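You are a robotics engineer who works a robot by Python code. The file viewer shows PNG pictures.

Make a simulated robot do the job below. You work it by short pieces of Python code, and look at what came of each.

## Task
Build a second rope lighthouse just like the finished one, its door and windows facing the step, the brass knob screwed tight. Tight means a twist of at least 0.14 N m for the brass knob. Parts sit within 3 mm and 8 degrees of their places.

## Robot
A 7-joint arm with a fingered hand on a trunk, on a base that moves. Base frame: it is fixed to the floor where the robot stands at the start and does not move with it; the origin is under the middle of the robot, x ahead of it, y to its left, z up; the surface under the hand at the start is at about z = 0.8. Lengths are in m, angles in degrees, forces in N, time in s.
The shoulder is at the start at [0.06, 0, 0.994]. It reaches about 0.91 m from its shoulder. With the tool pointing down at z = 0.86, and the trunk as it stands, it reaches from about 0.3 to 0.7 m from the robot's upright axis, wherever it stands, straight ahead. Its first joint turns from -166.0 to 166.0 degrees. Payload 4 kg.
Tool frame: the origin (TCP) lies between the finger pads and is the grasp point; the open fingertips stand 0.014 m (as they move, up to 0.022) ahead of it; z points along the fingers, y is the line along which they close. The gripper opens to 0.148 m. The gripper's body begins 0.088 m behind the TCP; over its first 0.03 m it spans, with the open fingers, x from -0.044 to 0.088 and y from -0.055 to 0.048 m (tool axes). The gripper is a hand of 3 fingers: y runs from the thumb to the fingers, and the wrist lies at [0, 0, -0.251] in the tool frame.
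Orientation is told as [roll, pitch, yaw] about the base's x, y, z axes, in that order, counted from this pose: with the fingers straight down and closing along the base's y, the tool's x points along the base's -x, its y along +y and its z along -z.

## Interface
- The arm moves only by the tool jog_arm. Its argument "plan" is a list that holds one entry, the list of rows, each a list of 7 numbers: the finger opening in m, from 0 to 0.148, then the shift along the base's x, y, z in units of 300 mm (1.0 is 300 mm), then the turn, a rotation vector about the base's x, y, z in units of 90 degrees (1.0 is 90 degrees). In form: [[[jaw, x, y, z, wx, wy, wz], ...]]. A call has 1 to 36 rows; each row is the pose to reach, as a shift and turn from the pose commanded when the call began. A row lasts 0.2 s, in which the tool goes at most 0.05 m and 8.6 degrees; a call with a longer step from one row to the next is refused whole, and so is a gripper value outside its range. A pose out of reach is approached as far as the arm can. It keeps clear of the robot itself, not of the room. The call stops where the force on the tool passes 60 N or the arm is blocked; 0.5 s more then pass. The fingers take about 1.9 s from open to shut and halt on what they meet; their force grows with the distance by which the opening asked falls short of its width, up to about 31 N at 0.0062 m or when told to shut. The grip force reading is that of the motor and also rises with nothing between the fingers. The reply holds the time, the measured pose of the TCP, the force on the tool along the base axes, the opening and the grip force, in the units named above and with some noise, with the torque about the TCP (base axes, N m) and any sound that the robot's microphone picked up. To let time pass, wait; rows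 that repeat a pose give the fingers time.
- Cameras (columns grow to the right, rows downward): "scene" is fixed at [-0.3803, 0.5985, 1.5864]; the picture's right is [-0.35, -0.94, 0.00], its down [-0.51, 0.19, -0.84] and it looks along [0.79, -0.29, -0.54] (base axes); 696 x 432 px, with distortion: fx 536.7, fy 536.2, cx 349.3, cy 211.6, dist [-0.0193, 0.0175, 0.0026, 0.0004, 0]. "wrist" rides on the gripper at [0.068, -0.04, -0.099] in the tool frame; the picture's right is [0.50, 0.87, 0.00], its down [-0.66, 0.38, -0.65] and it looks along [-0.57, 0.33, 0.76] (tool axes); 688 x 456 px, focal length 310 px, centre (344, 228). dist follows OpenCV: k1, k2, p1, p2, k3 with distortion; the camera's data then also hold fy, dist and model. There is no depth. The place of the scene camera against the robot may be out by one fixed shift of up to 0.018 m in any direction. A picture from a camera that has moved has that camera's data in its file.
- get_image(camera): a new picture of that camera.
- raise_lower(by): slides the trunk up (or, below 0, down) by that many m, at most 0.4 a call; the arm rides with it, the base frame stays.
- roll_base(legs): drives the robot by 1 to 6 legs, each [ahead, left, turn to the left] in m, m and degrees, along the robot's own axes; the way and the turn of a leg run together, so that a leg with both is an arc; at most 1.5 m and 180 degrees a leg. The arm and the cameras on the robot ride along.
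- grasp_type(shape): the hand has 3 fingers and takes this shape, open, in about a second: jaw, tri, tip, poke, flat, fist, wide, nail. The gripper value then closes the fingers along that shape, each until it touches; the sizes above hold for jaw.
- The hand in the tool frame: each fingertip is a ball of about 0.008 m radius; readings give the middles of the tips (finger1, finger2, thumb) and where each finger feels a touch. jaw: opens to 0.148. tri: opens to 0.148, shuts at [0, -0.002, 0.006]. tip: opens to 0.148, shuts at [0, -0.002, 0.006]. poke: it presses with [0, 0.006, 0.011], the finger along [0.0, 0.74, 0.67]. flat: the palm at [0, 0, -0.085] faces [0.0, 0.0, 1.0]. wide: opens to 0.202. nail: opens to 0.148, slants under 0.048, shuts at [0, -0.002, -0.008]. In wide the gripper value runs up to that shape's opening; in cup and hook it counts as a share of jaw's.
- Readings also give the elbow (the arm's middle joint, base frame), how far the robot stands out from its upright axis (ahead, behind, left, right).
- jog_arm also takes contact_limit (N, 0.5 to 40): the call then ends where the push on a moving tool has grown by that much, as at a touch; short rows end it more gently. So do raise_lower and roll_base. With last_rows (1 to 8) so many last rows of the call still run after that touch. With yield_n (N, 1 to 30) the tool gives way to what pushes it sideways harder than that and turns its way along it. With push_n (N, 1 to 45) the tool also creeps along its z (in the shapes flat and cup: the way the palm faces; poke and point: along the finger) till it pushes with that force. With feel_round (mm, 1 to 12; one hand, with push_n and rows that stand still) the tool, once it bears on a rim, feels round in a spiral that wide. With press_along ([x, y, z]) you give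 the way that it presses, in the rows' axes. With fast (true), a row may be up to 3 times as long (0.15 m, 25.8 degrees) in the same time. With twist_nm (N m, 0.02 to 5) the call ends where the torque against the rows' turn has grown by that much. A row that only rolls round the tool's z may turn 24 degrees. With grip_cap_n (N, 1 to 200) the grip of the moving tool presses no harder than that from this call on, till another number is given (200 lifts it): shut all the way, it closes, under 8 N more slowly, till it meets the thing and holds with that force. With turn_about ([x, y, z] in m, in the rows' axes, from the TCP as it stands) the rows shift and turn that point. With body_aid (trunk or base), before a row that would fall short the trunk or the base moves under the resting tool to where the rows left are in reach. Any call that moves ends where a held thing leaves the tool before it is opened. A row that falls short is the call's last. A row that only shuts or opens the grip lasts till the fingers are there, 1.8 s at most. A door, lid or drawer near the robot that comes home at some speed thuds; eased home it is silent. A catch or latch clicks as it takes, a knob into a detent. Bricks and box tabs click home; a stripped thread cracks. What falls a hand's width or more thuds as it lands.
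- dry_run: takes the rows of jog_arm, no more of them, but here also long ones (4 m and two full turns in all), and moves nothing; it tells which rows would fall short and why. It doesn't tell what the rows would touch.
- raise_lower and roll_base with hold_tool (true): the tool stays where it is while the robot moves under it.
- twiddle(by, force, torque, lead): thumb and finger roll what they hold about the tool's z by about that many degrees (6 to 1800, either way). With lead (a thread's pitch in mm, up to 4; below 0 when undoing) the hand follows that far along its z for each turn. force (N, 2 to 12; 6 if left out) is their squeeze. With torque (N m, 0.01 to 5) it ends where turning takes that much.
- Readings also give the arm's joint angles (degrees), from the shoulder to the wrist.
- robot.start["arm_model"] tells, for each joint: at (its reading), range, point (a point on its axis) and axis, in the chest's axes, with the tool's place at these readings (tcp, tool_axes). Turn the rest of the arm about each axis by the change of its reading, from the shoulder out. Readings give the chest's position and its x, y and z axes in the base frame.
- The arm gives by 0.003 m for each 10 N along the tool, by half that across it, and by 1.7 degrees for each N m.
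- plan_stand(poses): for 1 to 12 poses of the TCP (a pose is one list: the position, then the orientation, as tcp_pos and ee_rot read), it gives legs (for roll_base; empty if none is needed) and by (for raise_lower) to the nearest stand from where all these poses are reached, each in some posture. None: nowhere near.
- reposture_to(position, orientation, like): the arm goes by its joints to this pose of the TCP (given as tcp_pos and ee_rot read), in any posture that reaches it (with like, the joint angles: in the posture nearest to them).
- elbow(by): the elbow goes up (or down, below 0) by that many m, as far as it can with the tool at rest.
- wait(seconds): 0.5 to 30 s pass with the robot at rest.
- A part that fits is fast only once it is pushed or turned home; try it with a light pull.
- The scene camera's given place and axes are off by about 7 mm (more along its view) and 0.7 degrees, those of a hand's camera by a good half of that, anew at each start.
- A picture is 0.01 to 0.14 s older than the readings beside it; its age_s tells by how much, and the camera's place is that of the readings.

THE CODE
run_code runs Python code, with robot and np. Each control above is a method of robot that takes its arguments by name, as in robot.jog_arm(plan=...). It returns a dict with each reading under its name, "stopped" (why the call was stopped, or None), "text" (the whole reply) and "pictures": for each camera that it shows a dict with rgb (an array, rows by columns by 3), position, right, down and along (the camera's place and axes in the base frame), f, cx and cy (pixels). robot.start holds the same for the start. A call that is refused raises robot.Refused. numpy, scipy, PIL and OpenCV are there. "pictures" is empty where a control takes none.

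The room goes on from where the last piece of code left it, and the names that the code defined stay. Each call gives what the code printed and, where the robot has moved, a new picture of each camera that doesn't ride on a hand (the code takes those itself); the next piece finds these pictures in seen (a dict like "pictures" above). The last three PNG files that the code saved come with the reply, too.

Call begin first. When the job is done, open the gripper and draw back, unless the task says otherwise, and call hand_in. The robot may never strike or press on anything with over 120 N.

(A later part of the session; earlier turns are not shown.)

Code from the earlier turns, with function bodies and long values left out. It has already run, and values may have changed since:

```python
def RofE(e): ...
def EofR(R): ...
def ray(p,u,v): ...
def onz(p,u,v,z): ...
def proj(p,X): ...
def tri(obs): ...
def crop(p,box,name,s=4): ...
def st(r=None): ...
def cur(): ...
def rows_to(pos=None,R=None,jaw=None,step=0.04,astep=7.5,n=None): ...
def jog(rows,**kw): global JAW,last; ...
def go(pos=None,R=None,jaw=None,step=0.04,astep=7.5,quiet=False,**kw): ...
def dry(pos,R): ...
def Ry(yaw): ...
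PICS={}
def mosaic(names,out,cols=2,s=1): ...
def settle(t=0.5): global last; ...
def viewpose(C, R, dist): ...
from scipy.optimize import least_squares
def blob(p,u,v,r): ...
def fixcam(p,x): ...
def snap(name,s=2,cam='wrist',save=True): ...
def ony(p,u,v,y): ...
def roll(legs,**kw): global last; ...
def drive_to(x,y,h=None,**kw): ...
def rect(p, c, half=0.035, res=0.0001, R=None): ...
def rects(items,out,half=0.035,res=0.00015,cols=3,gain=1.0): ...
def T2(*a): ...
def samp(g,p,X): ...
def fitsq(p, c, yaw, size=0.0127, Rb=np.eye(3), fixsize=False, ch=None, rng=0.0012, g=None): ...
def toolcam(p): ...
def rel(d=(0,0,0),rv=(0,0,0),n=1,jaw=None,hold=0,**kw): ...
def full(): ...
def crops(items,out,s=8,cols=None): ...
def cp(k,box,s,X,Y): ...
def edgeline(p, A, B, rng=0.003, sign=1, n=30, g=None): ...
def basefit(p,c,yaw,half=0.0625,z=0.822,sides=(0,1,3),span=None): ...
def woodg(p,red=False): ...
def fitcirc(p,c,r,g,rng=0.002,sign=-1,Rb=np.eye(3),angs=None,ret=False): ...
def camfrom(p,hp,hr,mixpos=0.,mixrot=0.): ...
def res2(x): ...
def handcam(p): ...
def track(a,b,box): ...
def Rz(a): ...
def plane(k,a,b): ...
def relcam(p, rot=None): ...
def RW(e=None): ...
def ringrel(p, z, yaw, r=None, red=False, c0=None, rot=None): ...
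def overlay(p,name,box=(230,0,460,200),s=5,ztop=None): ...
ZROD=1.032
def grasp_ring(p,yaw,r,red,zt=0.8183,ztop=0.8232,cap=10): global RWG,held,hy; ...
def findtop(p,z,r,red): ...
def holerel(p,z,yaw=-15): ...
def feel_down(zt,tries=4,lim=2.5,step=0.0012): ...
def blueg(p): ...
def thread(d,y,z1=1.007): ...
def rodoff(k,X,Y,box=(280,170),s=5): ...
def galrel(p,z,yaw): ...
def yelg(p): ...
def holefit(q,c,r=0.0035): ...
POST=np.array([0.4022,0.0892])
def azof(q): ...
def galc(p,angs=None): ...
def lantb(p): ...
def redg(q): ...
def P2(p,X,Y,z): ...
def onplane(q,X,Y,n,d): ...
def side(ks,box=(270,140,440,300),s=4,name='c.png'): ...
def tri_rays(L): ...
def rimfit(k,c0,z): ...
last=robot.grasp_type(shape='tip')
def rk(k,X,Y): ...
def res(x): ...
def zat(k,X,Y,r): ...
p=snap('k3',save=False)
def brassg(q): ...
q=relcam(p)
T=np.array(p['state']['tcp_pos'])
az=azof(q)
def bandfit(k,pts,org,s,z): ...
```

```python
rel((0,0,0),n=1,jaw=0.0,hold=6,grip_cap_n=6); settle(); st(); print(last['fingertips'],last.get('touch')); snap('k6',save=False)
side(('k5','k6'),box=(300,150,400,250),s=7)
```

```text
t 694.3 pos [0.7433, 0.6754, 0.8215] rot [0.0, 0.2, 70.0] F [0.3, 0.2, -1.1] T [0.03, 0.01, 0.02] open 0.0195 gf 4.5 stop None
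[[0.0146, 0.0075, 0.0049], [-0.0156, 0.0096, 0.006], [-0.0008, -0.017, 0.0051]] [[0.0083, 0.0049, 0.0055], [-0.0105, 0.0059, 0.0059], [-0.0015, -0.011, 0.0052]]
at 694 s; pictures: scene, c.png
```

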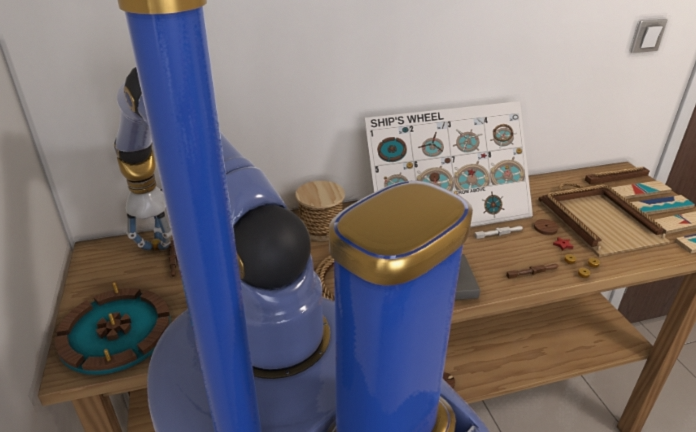

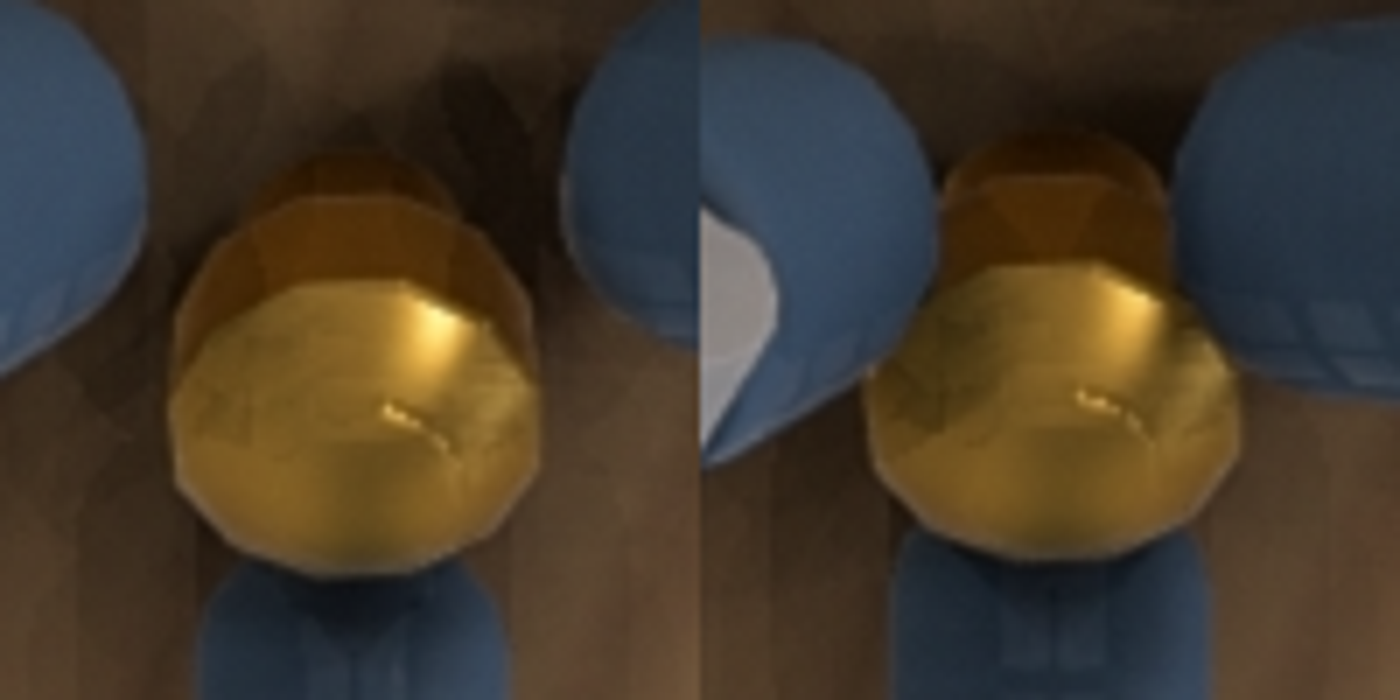

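```python
rel((0,0,0),n=1,hold=2,grip_cap_n=8); snap('k7',save=False)
rel((0,0,0.012),n=3,hold=1); settle(1.5); st(); print(last['fingertips'],last.get('touch')); snap('k8',save=False)
side(('k7','k8'),box=(300,150,400,250),s=7)
```

```text
t 697.8 pos [0.7439, 0.6743, 0.8344] rot [0.0, 0.2, 70.0] F [-0.6, 1.4, -0.8] T [-0.02, -0.01, 0.02] open 0.0186 gf 5.5 stop None
[[0.0142, 0.0086, 0.0048], [-0.015, 0.0078, 0.0063], [-0.0005, -0.0175, 0.0059]] [[0.0091, 0.0047, 0.0049], [-0.0099, 0.0057, 0.006], [-0.0003, -0.0108, 0.0061]]
at 698 s; pictures: scene, c.png
```

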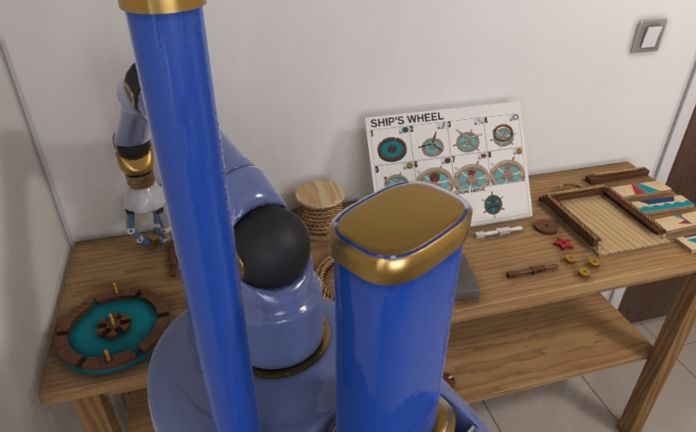

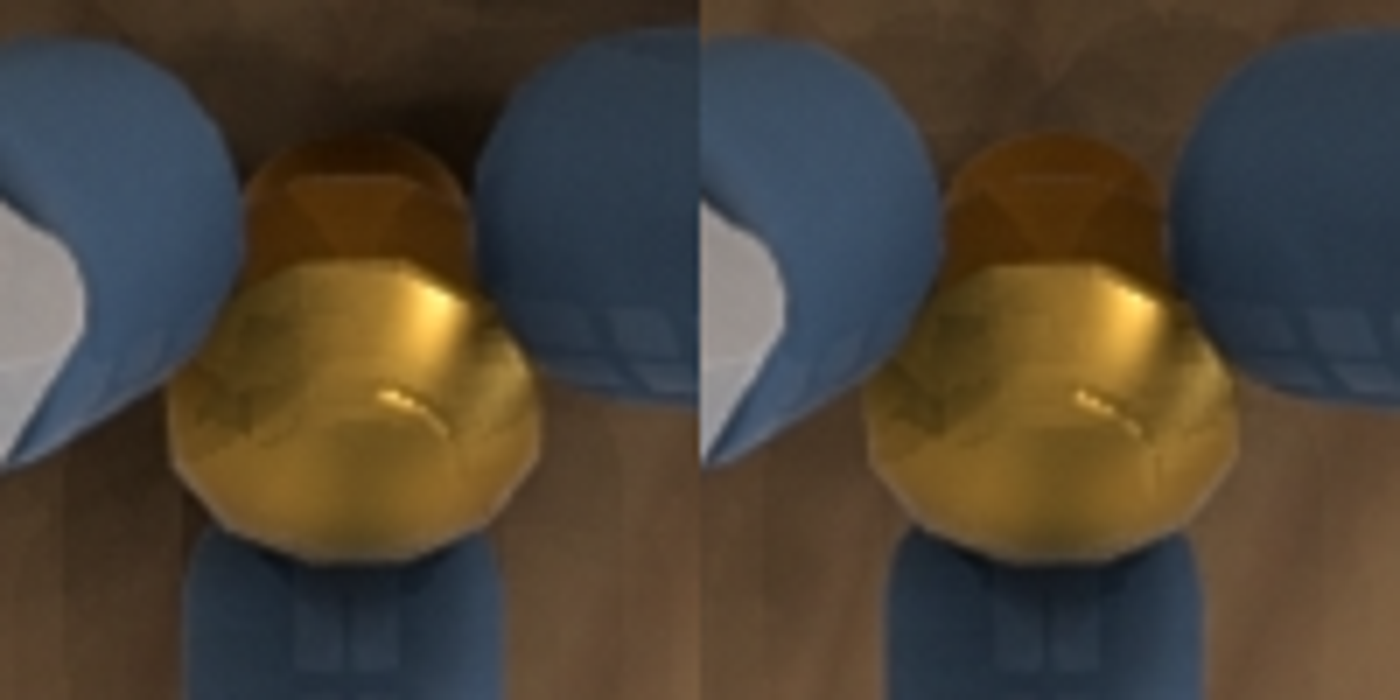

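```python
go((0.735,0.674,0.88),Ry(70),step=0.015)
go((0.70,0.66,1.0),Ry(65),step=0.03)
go((0.64,0.60,1.14),Ry(50),step=0.03)
go((0.55,0.33,1.15),Ry(5),step=0.03,astep=6); print(last['joint angles'])
r=dry((*POST,1.11),Ry(-22))
go((*POST,1.13),Ry(-22),step=0.03,astep=6); settle(); st(); print(last['joint angles'],last['elbow'],last['trunk travel left (down, up)'],last.get('touch'))
p=snap('k9')
```

```text
t 699.1 pos [0.7341, 0.6758, 0.8797] rot [0.0, 0.2, 70.0] F [0.2, -0.9, 0.3] T [-0.03, 0.02, -0.04] open 0.0193 gf 6.0 stop None
t 700.7 pos [0.7007, 0.6588, 1.0003] rot [0.2, 0.1, 64.9] F [0.0, -0.7, -0.2] T [-0.04, 0.03, 0.0] open 0.0193 gf 5.1 stop None
t 702.3 pos [0.6382, 0.6007, 1.1406] rot [-0.4, -0.2, 50.3] F [0.9, 0.4, 0.7] T [0.02, -0.02, 0.0] open 0.0181 gf 5.4 stop None
t 704.8 pos [0.5519, 0.3298, 1.1491] rot [0.4, 0.2, 4.8] F [-0.1, 0.2, -0.5] T [-0.01, 0.02, 0.0] open 0.0187 gf 5.6 stop None
[25.0, 8.1, -29.2, 103.1, 4.4, 70.3, -125.1]
every row is in reach
fingertips at the last pose, as now bent (base frame): [[0.391, 0.102, 1.104], [0.419, 0.092, 1.104], [0.395, 0.074, 1.105]]
t 707.3 pos [0.4021, 0.0892, 1.1301] rot [0.3, -0.1, -22.2] F [0.3, 0.5, -1.1] T [-0.04, 0.02, -0.01] open 0.0185 gf 5.8 stop None
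t 707.8 pos [0.4013, 0.0883, 1.1288] rot [0.0, -0.1, -22.1] F [-0.5, 0.5, 0.6] T [-0.05, 0.0, -0.02] open 0.0185 gf 5.6 stop None
[56.0, 23.8, -44.3, 90.8, 17.3, 72.4, -145.9] [0.3229, 0.3968, 1.4424] [-0.584, 0.006] [[0.0087, 0.0046, 0.0058], [-0.01, 0.0058, 0.0061], [-0.0012, -0.0105, 0.0045]]
at 708 s; pictures: scene, k9.png
```

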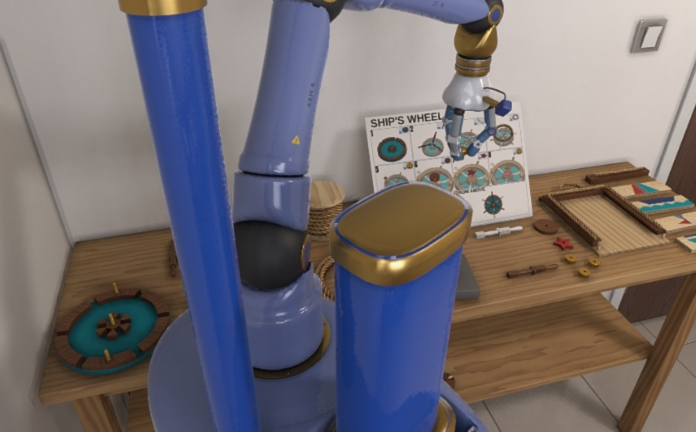

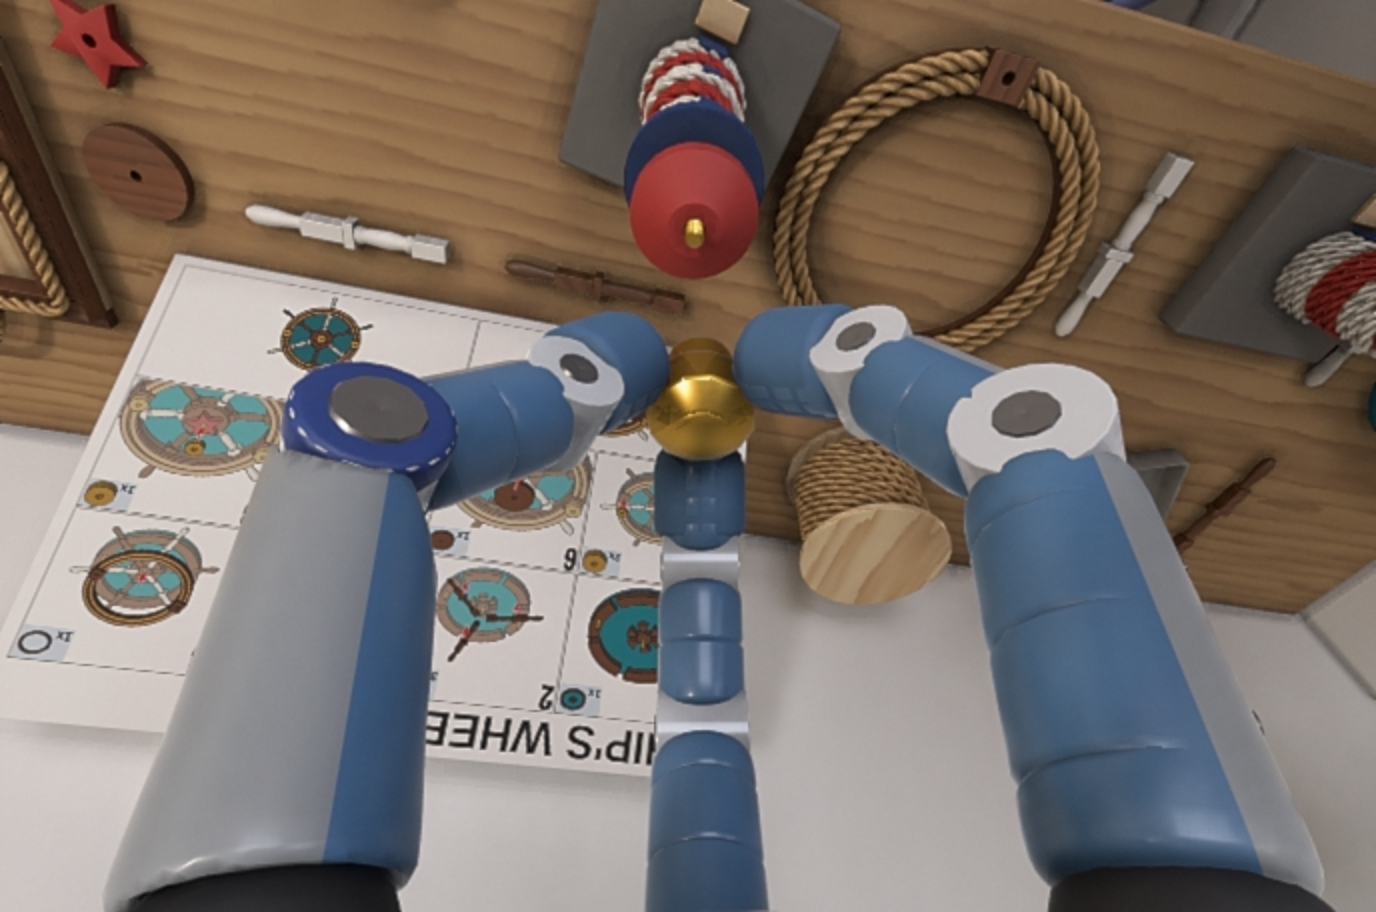

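```python
go((*POST,1.072),Ry(-22),step=0.012); settle(); st(); snap('k10',save=False)
go((*POST,1.072),Ry(-112)); settle(); st(); snap('k11',save=False); print(last['joint angles'])
side(('k10','k11'),box=(300,110,400,240),s=7)
```

```text
t 709.1 pos [0.4024, 0.0905, 1.0726] rot [0.0, -0.1, -22.1] F [-0.3, 0.5, -0.9] T [-0.05, 0.01, -0.05] open 0.0185 gf 5.8 stop None
t 709.6 pos [0.4024, 0.0903, 1.073] rot [0.0, -0.1, -22.1] F [-0.1, 0.4, -0.8] T [0.0, 0.0, 0.0] open 0.0185 gf 5.7 stop None
t 712.5 pos [0.4018, 0.0891, 1.0733] rot [-0.1, 0.1, -112.0] F [0.4, 0.2, -0.4] T [-0.03, 0.0, 0.0] open 0.0183 gf 5.4 stop None
t 713.0 pos [0.4018, 0.0892, 1.0733] rot [-0.3, 0.1, -111.8] F [0.2, 0.3, -0.4] T [0.0, -0.03, 0.01] open 0.0183 gf 5.6 stop None
[45.2, 35.3, -62.0, 96.6, 33.1, 68.8, -68.5]
at 713 s; pictures: scene, c.png
```

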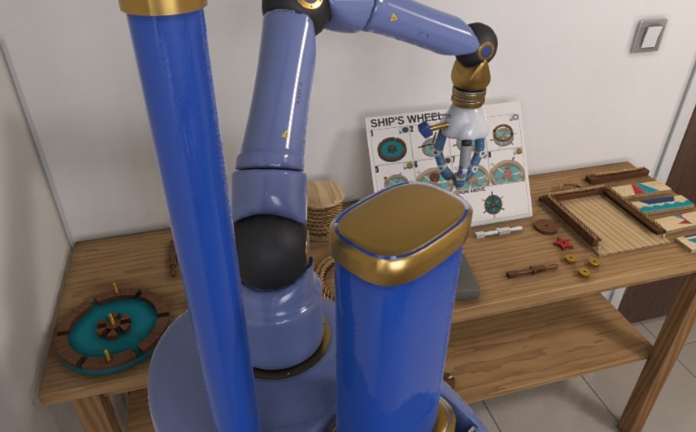

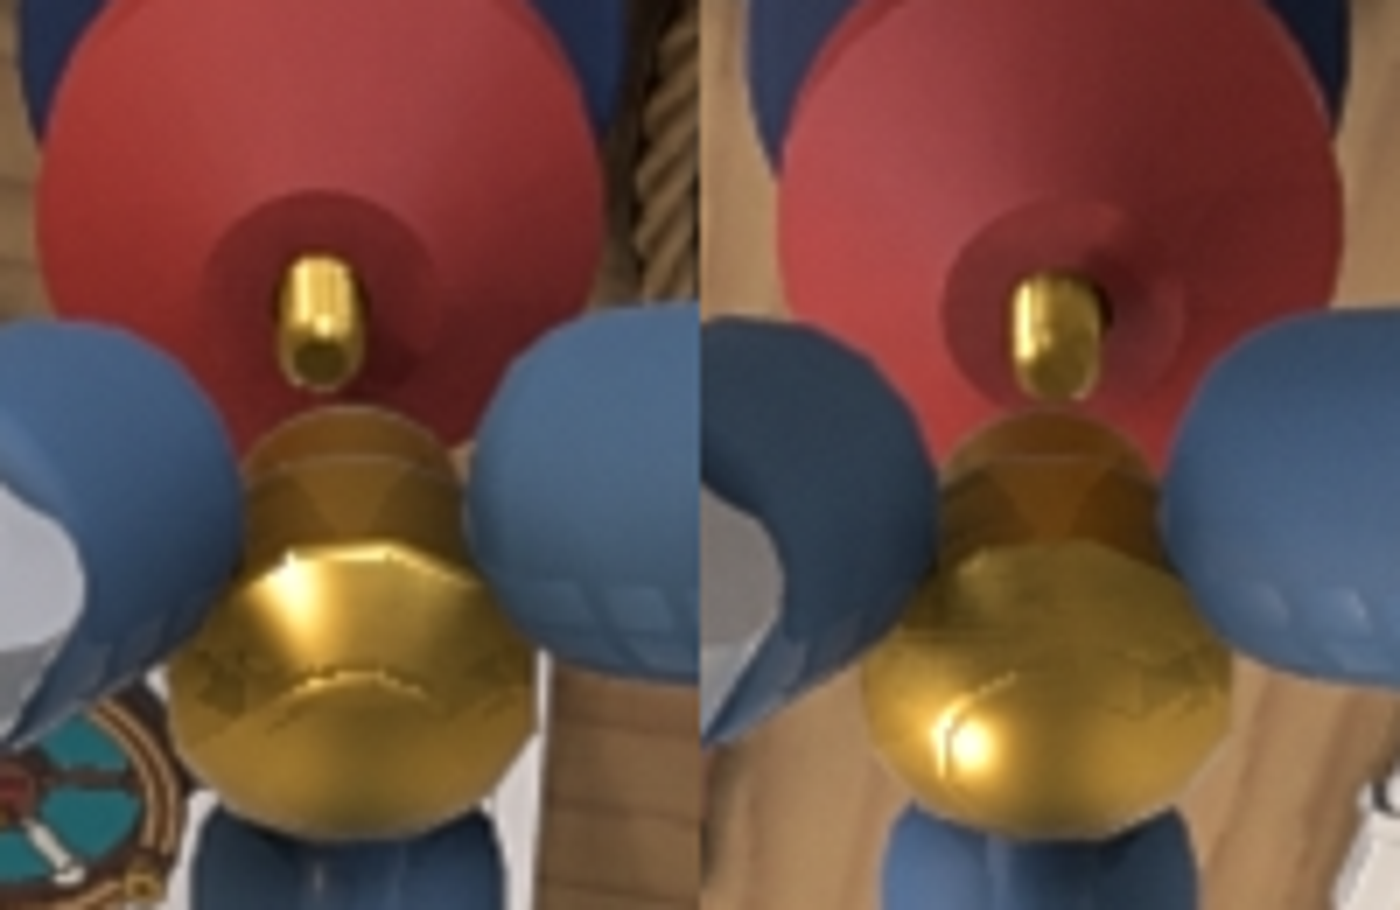

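```python
def koff(k,rod,col,org=(300,110),s=7):
    pp=PICS[k]; q=relcam(pp); T=np.array(pp['state']['tcp_pos']); az=np.radians(azof(q)); f=np.array([np.cos(az),np.sin(az)]); l=np.array([-f[1],f[0]])
    R_=onz(q,org[0]+rod[0]/s-.5,org[1]+rod[1]/s-.5,ZROD-T[2])[:2]
    C_=onz(q,org[0]+col[0]/s-.5,org[1]+col[1]/s-.5,-0.0215)[:2]+f*0.0066
    d=R_-C_; print(k,'rod',np.round(R_,4),'abs',np.round(R_+T[:2],4),'knob',np.round(C_,4),'d',np.round(d,4),'along %.4f lat %.4f'%(d@f,d@l)); return d
koff('k10',(321,363),(349,405)); koff('k11',(356,374),(349,409))
go((POST[0]-0.0002,POST[1]-0.0015,1.070),Ry(-22)); settle(); st(); snap('k12',save=False)
side(('k10','k12'),box=(300,110,400,240),s=7)
```

```text
k10 rod [-0.0009 -0.0014] abs [0.4015 0.0889] knob [-0.0024 -0.    ] d [ 0.0014 -0.0014] along 0.0012 lat -0.0016
k11 rod [0.001  0.0005] abs [0.4028 0.0897] knob [-0.0001  0.0022] d [ 0.0011 -0.0017] along 0.0019 lat 0.0008
t 715.8 pos [0.4008, 0.0877, 1.0679] rot [0.3, 0.0, -21.8] F [0.3, 0.2, -0.5] T [0.02, -0.02, 0.03] open 0.0189 gf 5.6 stop None
t 716.3 pos [0.4022, 0.0884, 1.0705] rot [0.3, -0.2, -22.2] F [0.2, 0.3, -0.7] T [0.0, -0.02, 0.0] open 0.0188 gf 5.8 stop None
at 716 s; pictures: scene, c.png
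```

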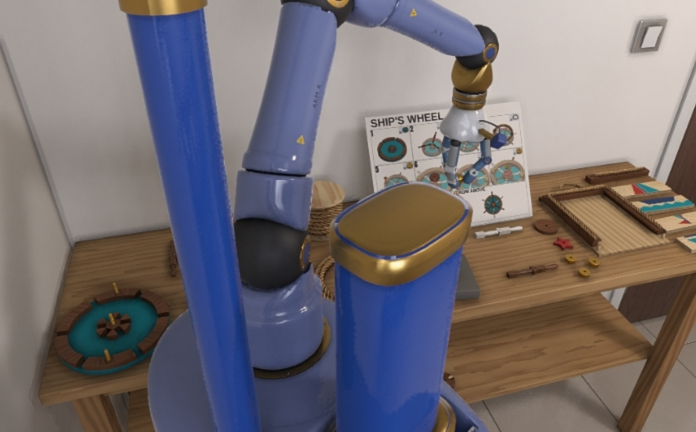

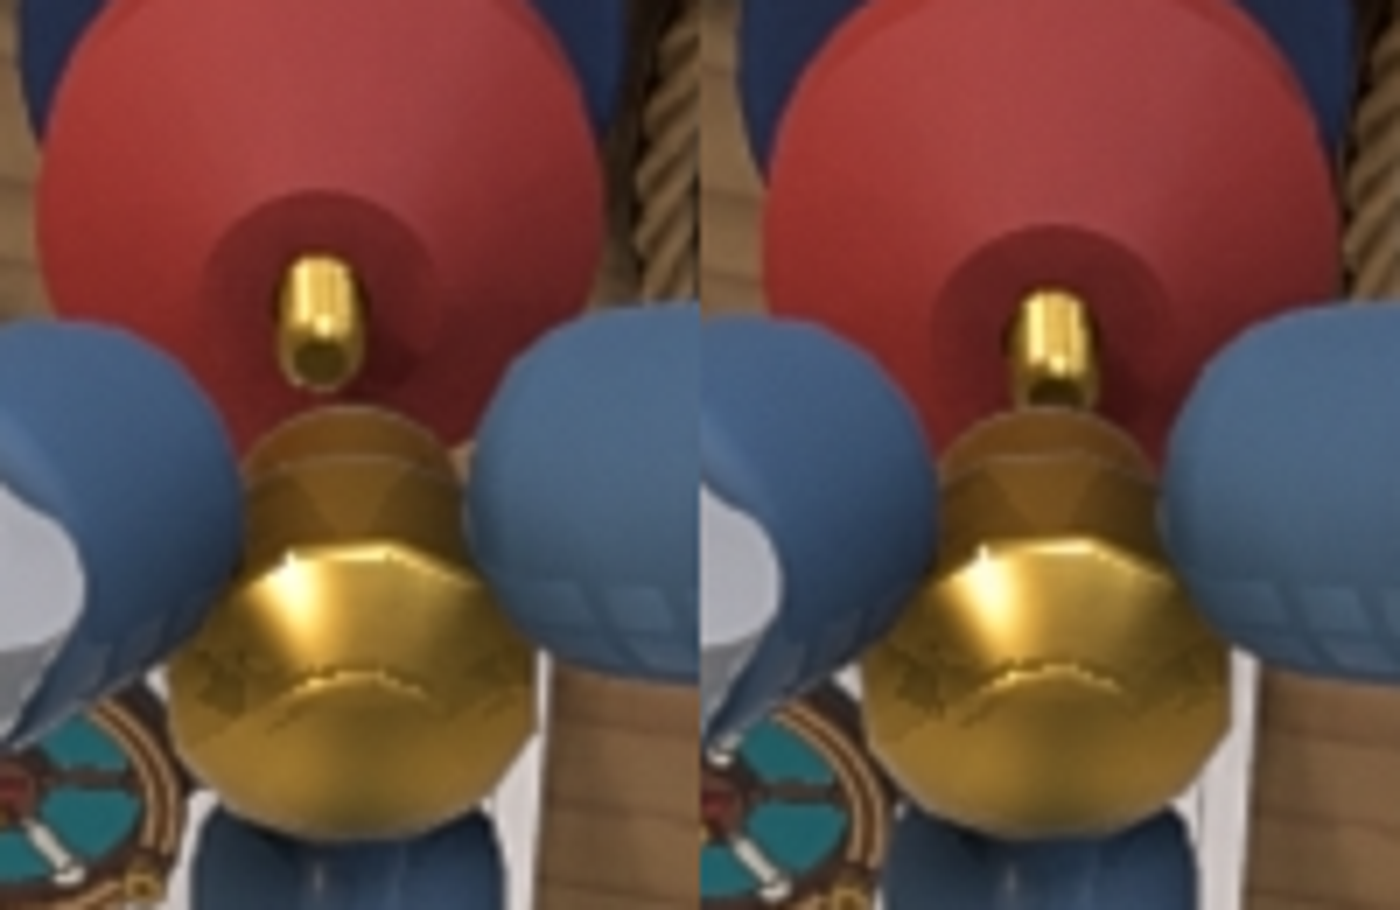

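```python
koff('k12',(355,402),(347,406))
rel((0.0003,0.0003,-0.010),n=4,hold=1); settle(); st(); print(last['mean force']); snap('k13',save=False)
rel((0,0,-0.016),n=20,contact_limit=1.5); print(last['stopped']); settle(); st(); print(last['mean force'],last.get('touch')); snap('k14',save=False)
side(('k13','k14'),box=(300,110,400,240),s=7)
```

```text
k12 rod [0.0005 0.0013] abs [0.4027 0.0897] knob [-0.0022  0.    ] d [0.0028 0.0013] along 0.0029 lat 0.0009
t 718.0 pos [0.4025, 0.0885, 1.0593] rot [0.3, -0.2, -22.2] F [-0.8, -0.4, -0.1] T [0.02, 0.02, 0.03] open 0.0188 gf 5.8 stop None
[-0.16, -0.26, -0.57]
stopped in row 13: the force on the tool changed by as much as was asked; the commanded pose now lies on the row's line, as far along as the tool got
t 721.6 pos [0.4021, 0.0876, 1.0522] rot [0.3, -0.2, -22.2] F [-0.1, 0.4, -0.3] T [0.04, -0.02, 0.01] open 0.0193 gf 5.3 stop None
[-0.75, 0.56, -0.55] [[0.0089, 0.0048, 0.0064], [-0.0097, 0.0062, 0.0064], [-0.0008, -0.0114, 0.0048]]
at 722 s; pictures: scene, c.png
```

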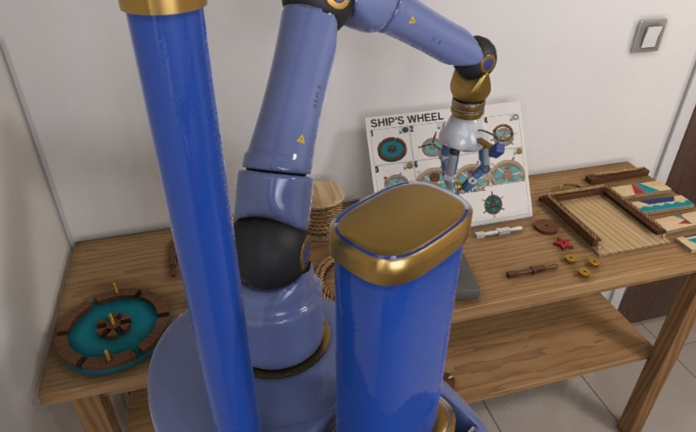

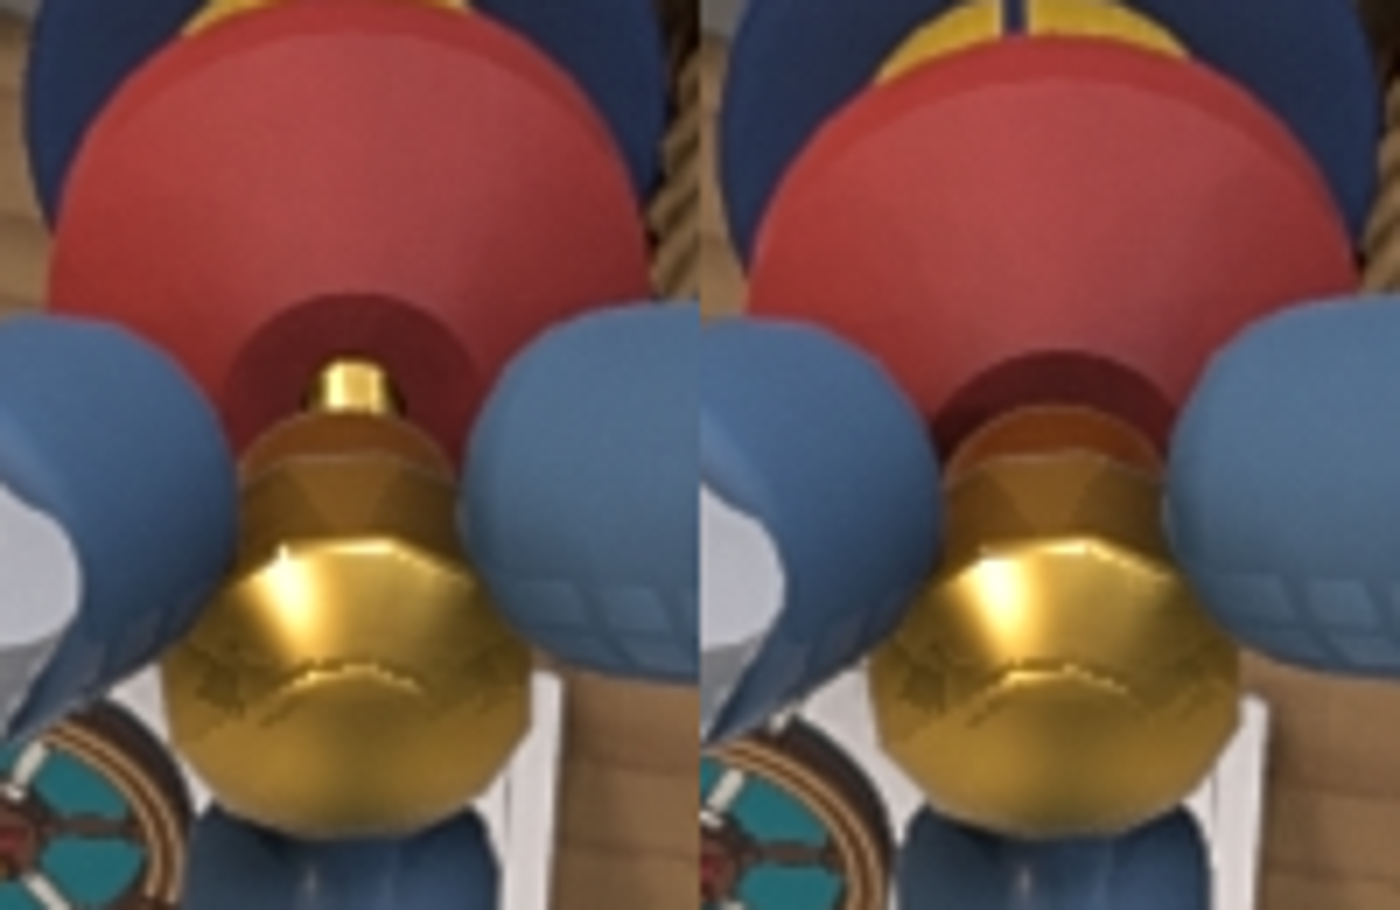

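```python
def roofc(k,zt=1.0215):
    pp=PICS[k]; q=relcam(pp); T=np.array(pp['state']['tcp_pos']); az=azof(q)
    c,r,e=fitcirc(q,np.array([-0.001,0,1.0105-T[2]]),0.022,redg(q),rng=0.003,angs=np.r_[np.arange(az+85,az+110,2),np.arange(az-110,az-85,2)])
    return np.round(c,4),round(r,4)
for k in ('k10','k12','k13','k14'): print(k,roofc(k))
rel((-0.0003,0.0006,0),n=1,hold=2); settle(); st(); print(last['mean force'])
rel((0,0,0),n=1,hold=9,push_n=3); st(); settle(); st(); print(last['mean force'],last.get('touch')); snap('k15',save=False)
side(('k14','k15'),box=(300,110,400,240),s=7)
```

```text
k10 (array([-0.0006, -0.0011, -0.0625]), np.float64(0.0222))
k12 (array([-0.0002,  0.0015, -0.06  ]), np.float64(0.0223))
k13 (array([-0.0022,  0.0008, -0.0488]), np.float64(0.0217))
k14 (array([-0.0031,  0.0009, -0.0417]), np.float64(0.0214))
t 722.8 pos [0.4024, 0.0872, 1.05] rot [0.3, -0.2, -22.2] F [0.0, 0.6, -0.5] T [0.04, 0.0, -0.03] open 0.0196 gf 5.2 stop None
[-0.32, 0.03, -0.89]
t 725.0 pos [0.4023, 0.0895, 1.0477] rot [0.3, -0.2, -22.2] F [-0.4, 0.9, 3.1] T [0.0, -0.01, 0.02] open 0.0188 gf 8.0 stop None
t 725.5 pos [0.4023, 0.0895, 1.0477] rot [0.3, -0.2, -22.2] F [-0.7, 0.3, 2.8] T [0.0, -0.01, 0.01] open 0.0188 gf 7.4 stop None
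[-0.95, 0.31, 2.71] [[0.0093, 0.0052, 0.0044], [-0.0097, 0.0067, 0.0057], [-0.0009, -0.011, 0.0047]]
at 726 s; pictures: scene, c.png
```

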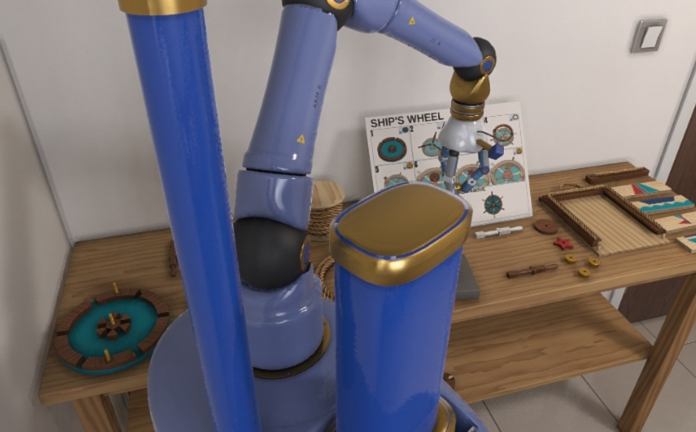

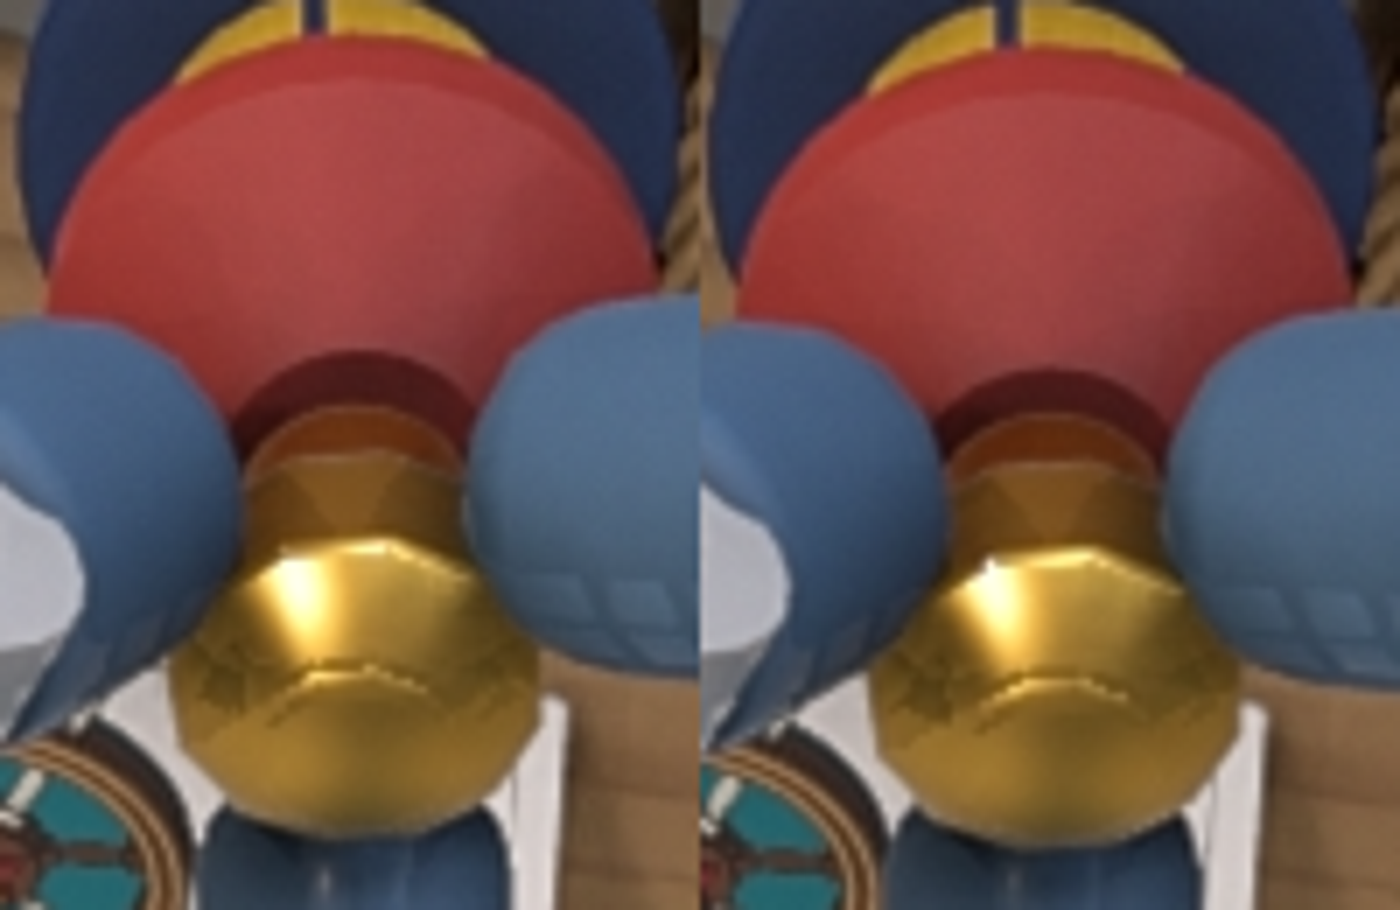

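```python
rel((-0.0004,0.0001,0),rv=(0,0,-45),n=5,hold=2,push_n=3,twist_nm=0.1); st(); print(last['mean force'])
rel((0,0,0),rv=(0,0,-45),n=5,hold=2,push_n=3,twist_nm=0.1); st(); print(last['mean force'],last.get('touch')); print(last['text'][-400:]); p=snap('k16')
```

```text
t 727.4 pos [0.4022, 0.0899, 1.0476] rot [0.3, -0.5, -67.2] F [0.2, -0.4, 1.1] T [-0.02, 0.01, 0.03] open 0.0189 gf 5.3 stop None
[-0.15, 0.31, 2.21]
t 729.3 pos [0.4023, 0.09, 1.0473] rot [0.3, -0.1, -112.2] F [0.9, 2.0, 2.9] T [-0.05, 0.01, 0.02] open 0.0191 gf 8.3 stop None
[0.93, 1.63, 2.73] [[0.009, 0.0059, 0.0047], [-0.0104, 0.0054, 0.0059], [-0.0013, -0.0097, 0.005]]
ngles: [46.8, 35.9, -58.9, 99.1, 34.0, 64.5, -68.9]
elbow: [0.3858, 0.3927, 1.4112]
joints allow a turn about the tool's z of: [260.0, -120.0]
trunk travel left (down, up): [-0.583, 0.007]
robot x, y, heading: [0.1479, 0.4766, 24.9]
stands out: [0.261, 0.306, 0.331, 0.52]
chest position: [0.145, 0.4771, 1.1487]
chest axes: [[0.9052, 0.4249, -0.0002], [-0.4249, 0.9052, -0.0003], [0.0, 0.0003, 1.0]]
at 729 s; pictures: scene, k16.png
```

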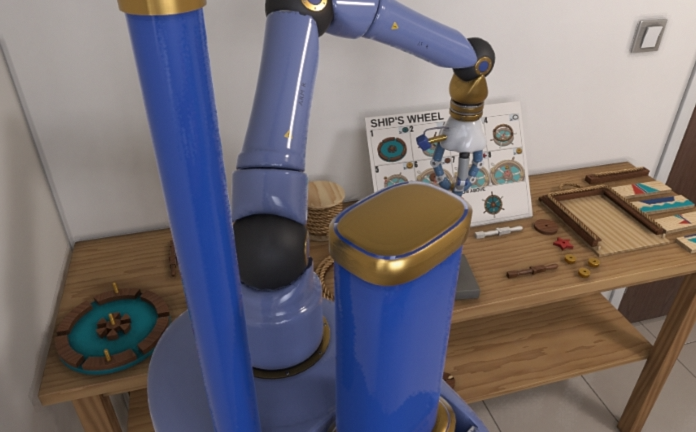

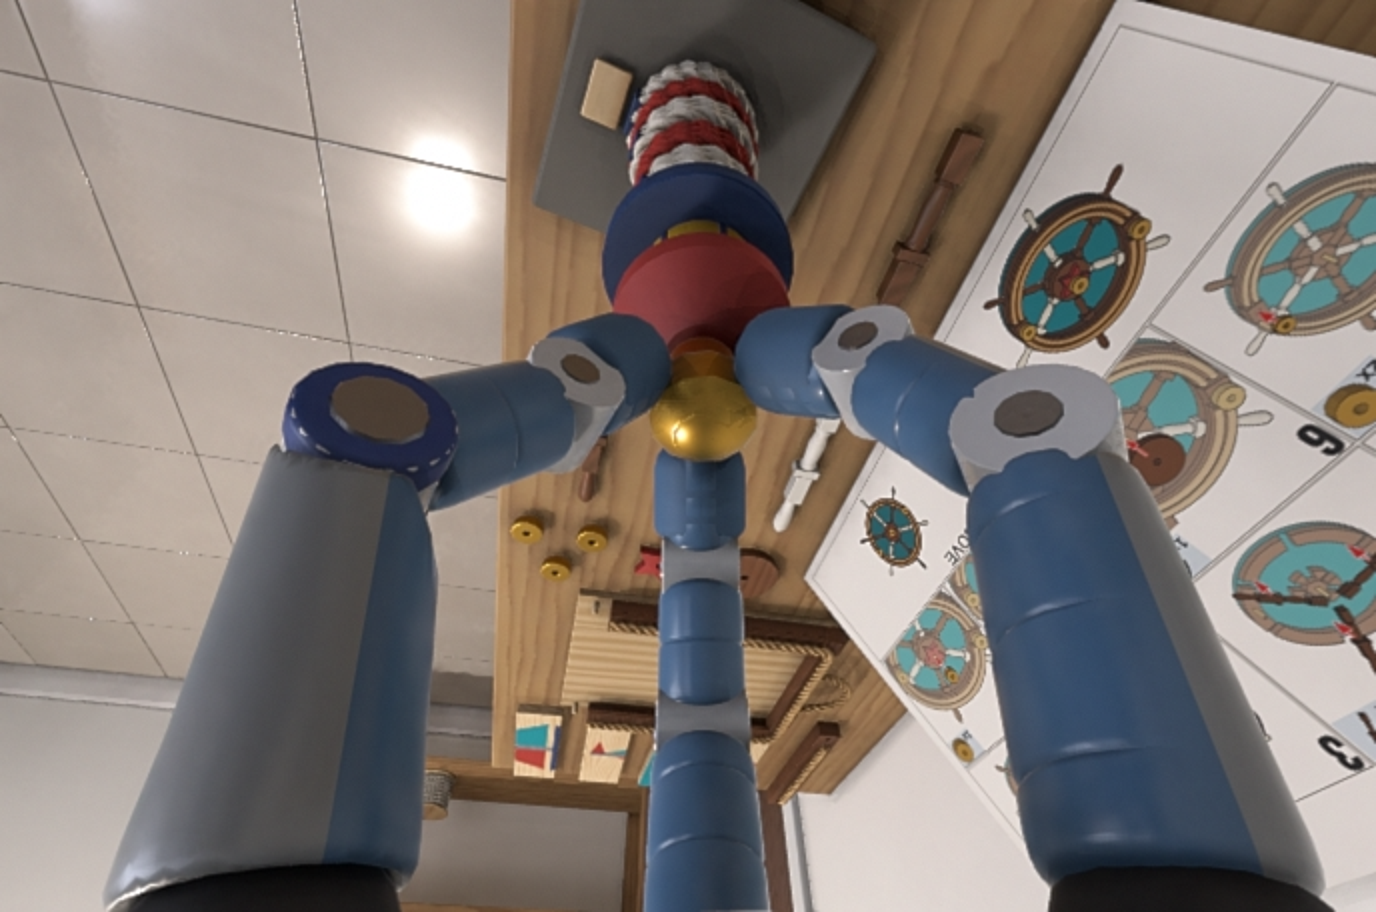

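```python
FB=np.array([-0.15,-0.1,-0.6])
def screw(n,ang=40,push=3,tw=0.1,k=0.00035):
    for i in range(n):
        F=np.array(last['mean force'])-FB; d=np.clip(k*F[:2],-0.0008,0.0008)
        rel((d[0],d[1],0),rv=(0,0,-ang),n=4,hold=2,push_n=push,twist_nm=tw)
        print(last['tcp_pos'],last['ee_rot'][2],'j7',last['joint angles'][6],'F',last.get('mean force'),'Tz',last['wrist_torque'][2],last['stopped'],[ (k_,v) for k_,v in last.items() if 'sound' in k_ or 'hear' in k_])
        if last['stopped']: break
screw(5); p=snap('k17')
```

```text
[0.4034, 0.0885, 1.0483] -152.0 j7 -33.3 F [1.09, -0.31, 2.53] Tz 0.02 None []
[0.4022, 0.0885, 1.0485] 167.8 j7 2.6 F [1.39, -0.29, 2.7] Tz 0.04 None []
[0.4027, 0.0882, 1.0481] 128.1 j7 38.9 F [0.52, -1.19, 2.3] Tz 0.03 None []
[0.4027, 0.0881, 1.0476] 87.8 j7 75.9 F [0.29, -2.21, 2.73] Tz 0.0 None []
[0.4023, 0.0878, 1.0476] 47.6 j7 113.6 F [-2.26, -0.83, 2.49] Tz 0.01 None []
at 737 s; pictures: scene, k17.png
```

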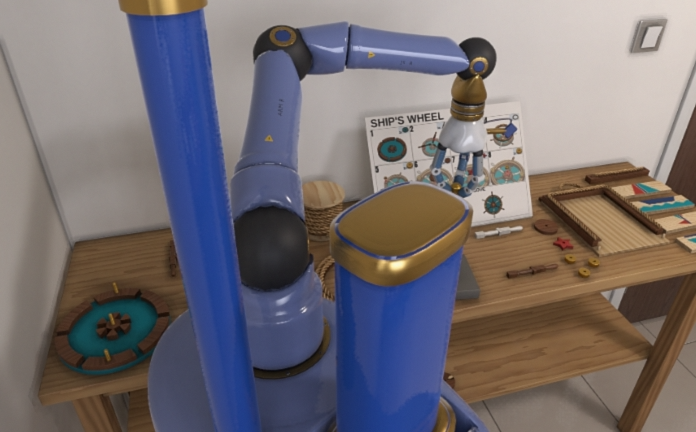

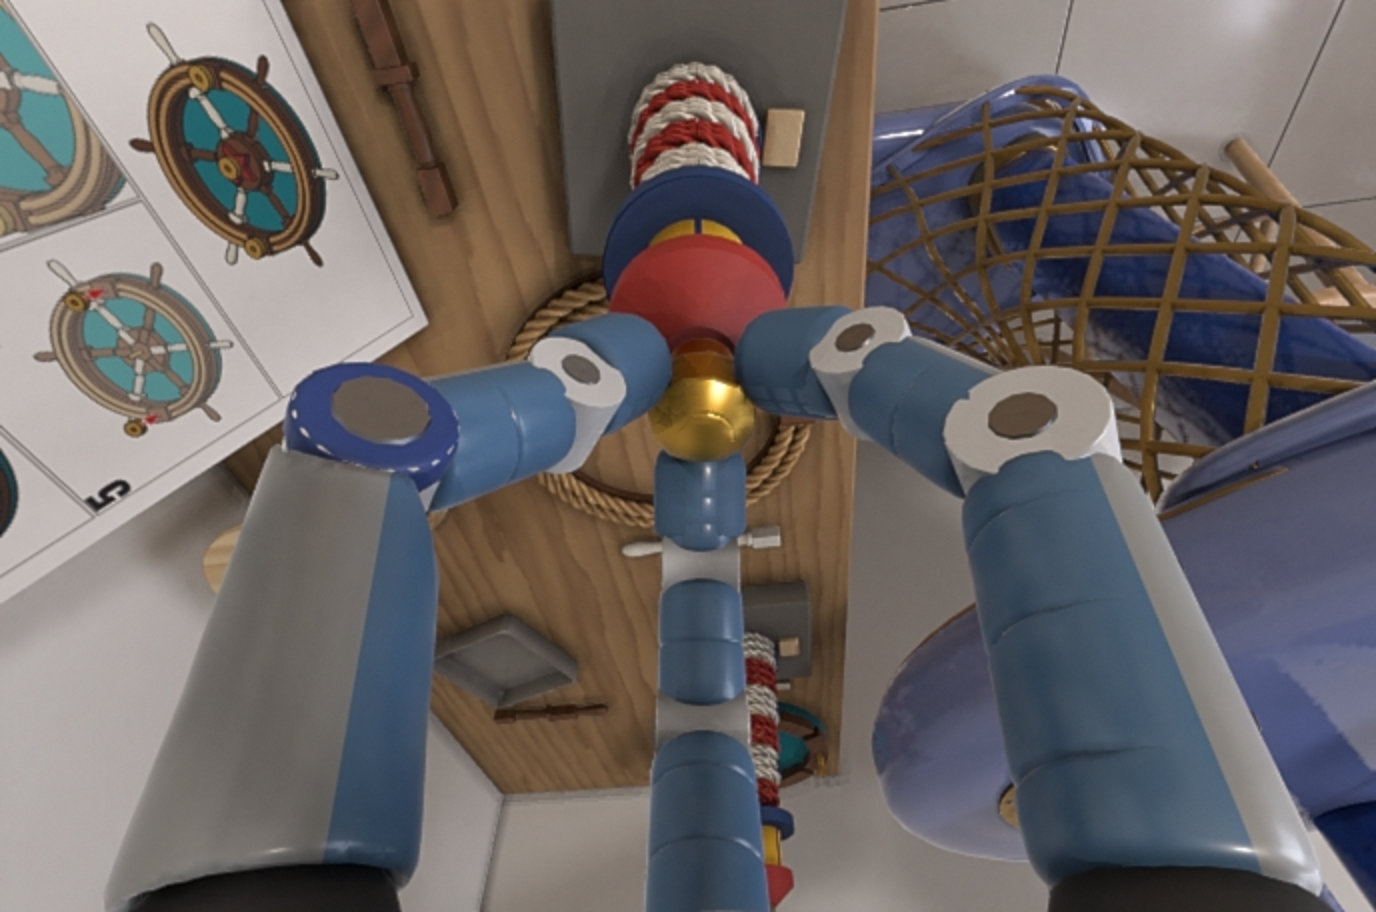

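```python
screw(1,ang=40)
rel((0,0,0),n=1,jaw=0.036,hold=1); st()
def unwind(yaw_total,n=None):
    n=n or int(np.ceil(abs(yaw_total)/20)); rel((0,0,0),rv=(0,0,0),n=1)
    left=yaw_total
    while abs(left)>1e-6:
        a=np.clip(left,-160,160); rel((0,0,0),rv=(0,0,a),n=int(np.ceil(abs(a)/16))); left-=a
unwind(330); settle(); st(); print(last['joint angles'],last['elbow']); snap('k18',save=False)
side(('k15','k18'),box=(300,110,400,240),s=7)
```

```text
[0.4015, 0.0869, 1.0475] 8.0 j7 151.2 F [-1.84, 0.59, 1.54] Tz 0.03 None []
t 740.0 pos [0.4025, 0.0865, 1.047] rot [0.3, -0.1, 8.1] F [-0.4, -0.2, -0.3] T [0.02, 0.01, -0.01] open 0.0359 gf 0.1 stop None
t 746.4 pos [0.4031, 0.0889, 1.0476] rot [0.4, 0.0, -22.2] F [0.5, -0.1, -0.4] T [-0.04, 0.02, 0.02] open 0.0357 gf 0.0 stop None
[67.9, 26.3, -27.7, 98.4, 14.2, 59.0, -143.2] [0.3172, 0.3702, 1.4344]
at 746 s; pictures: scene, c.png
```

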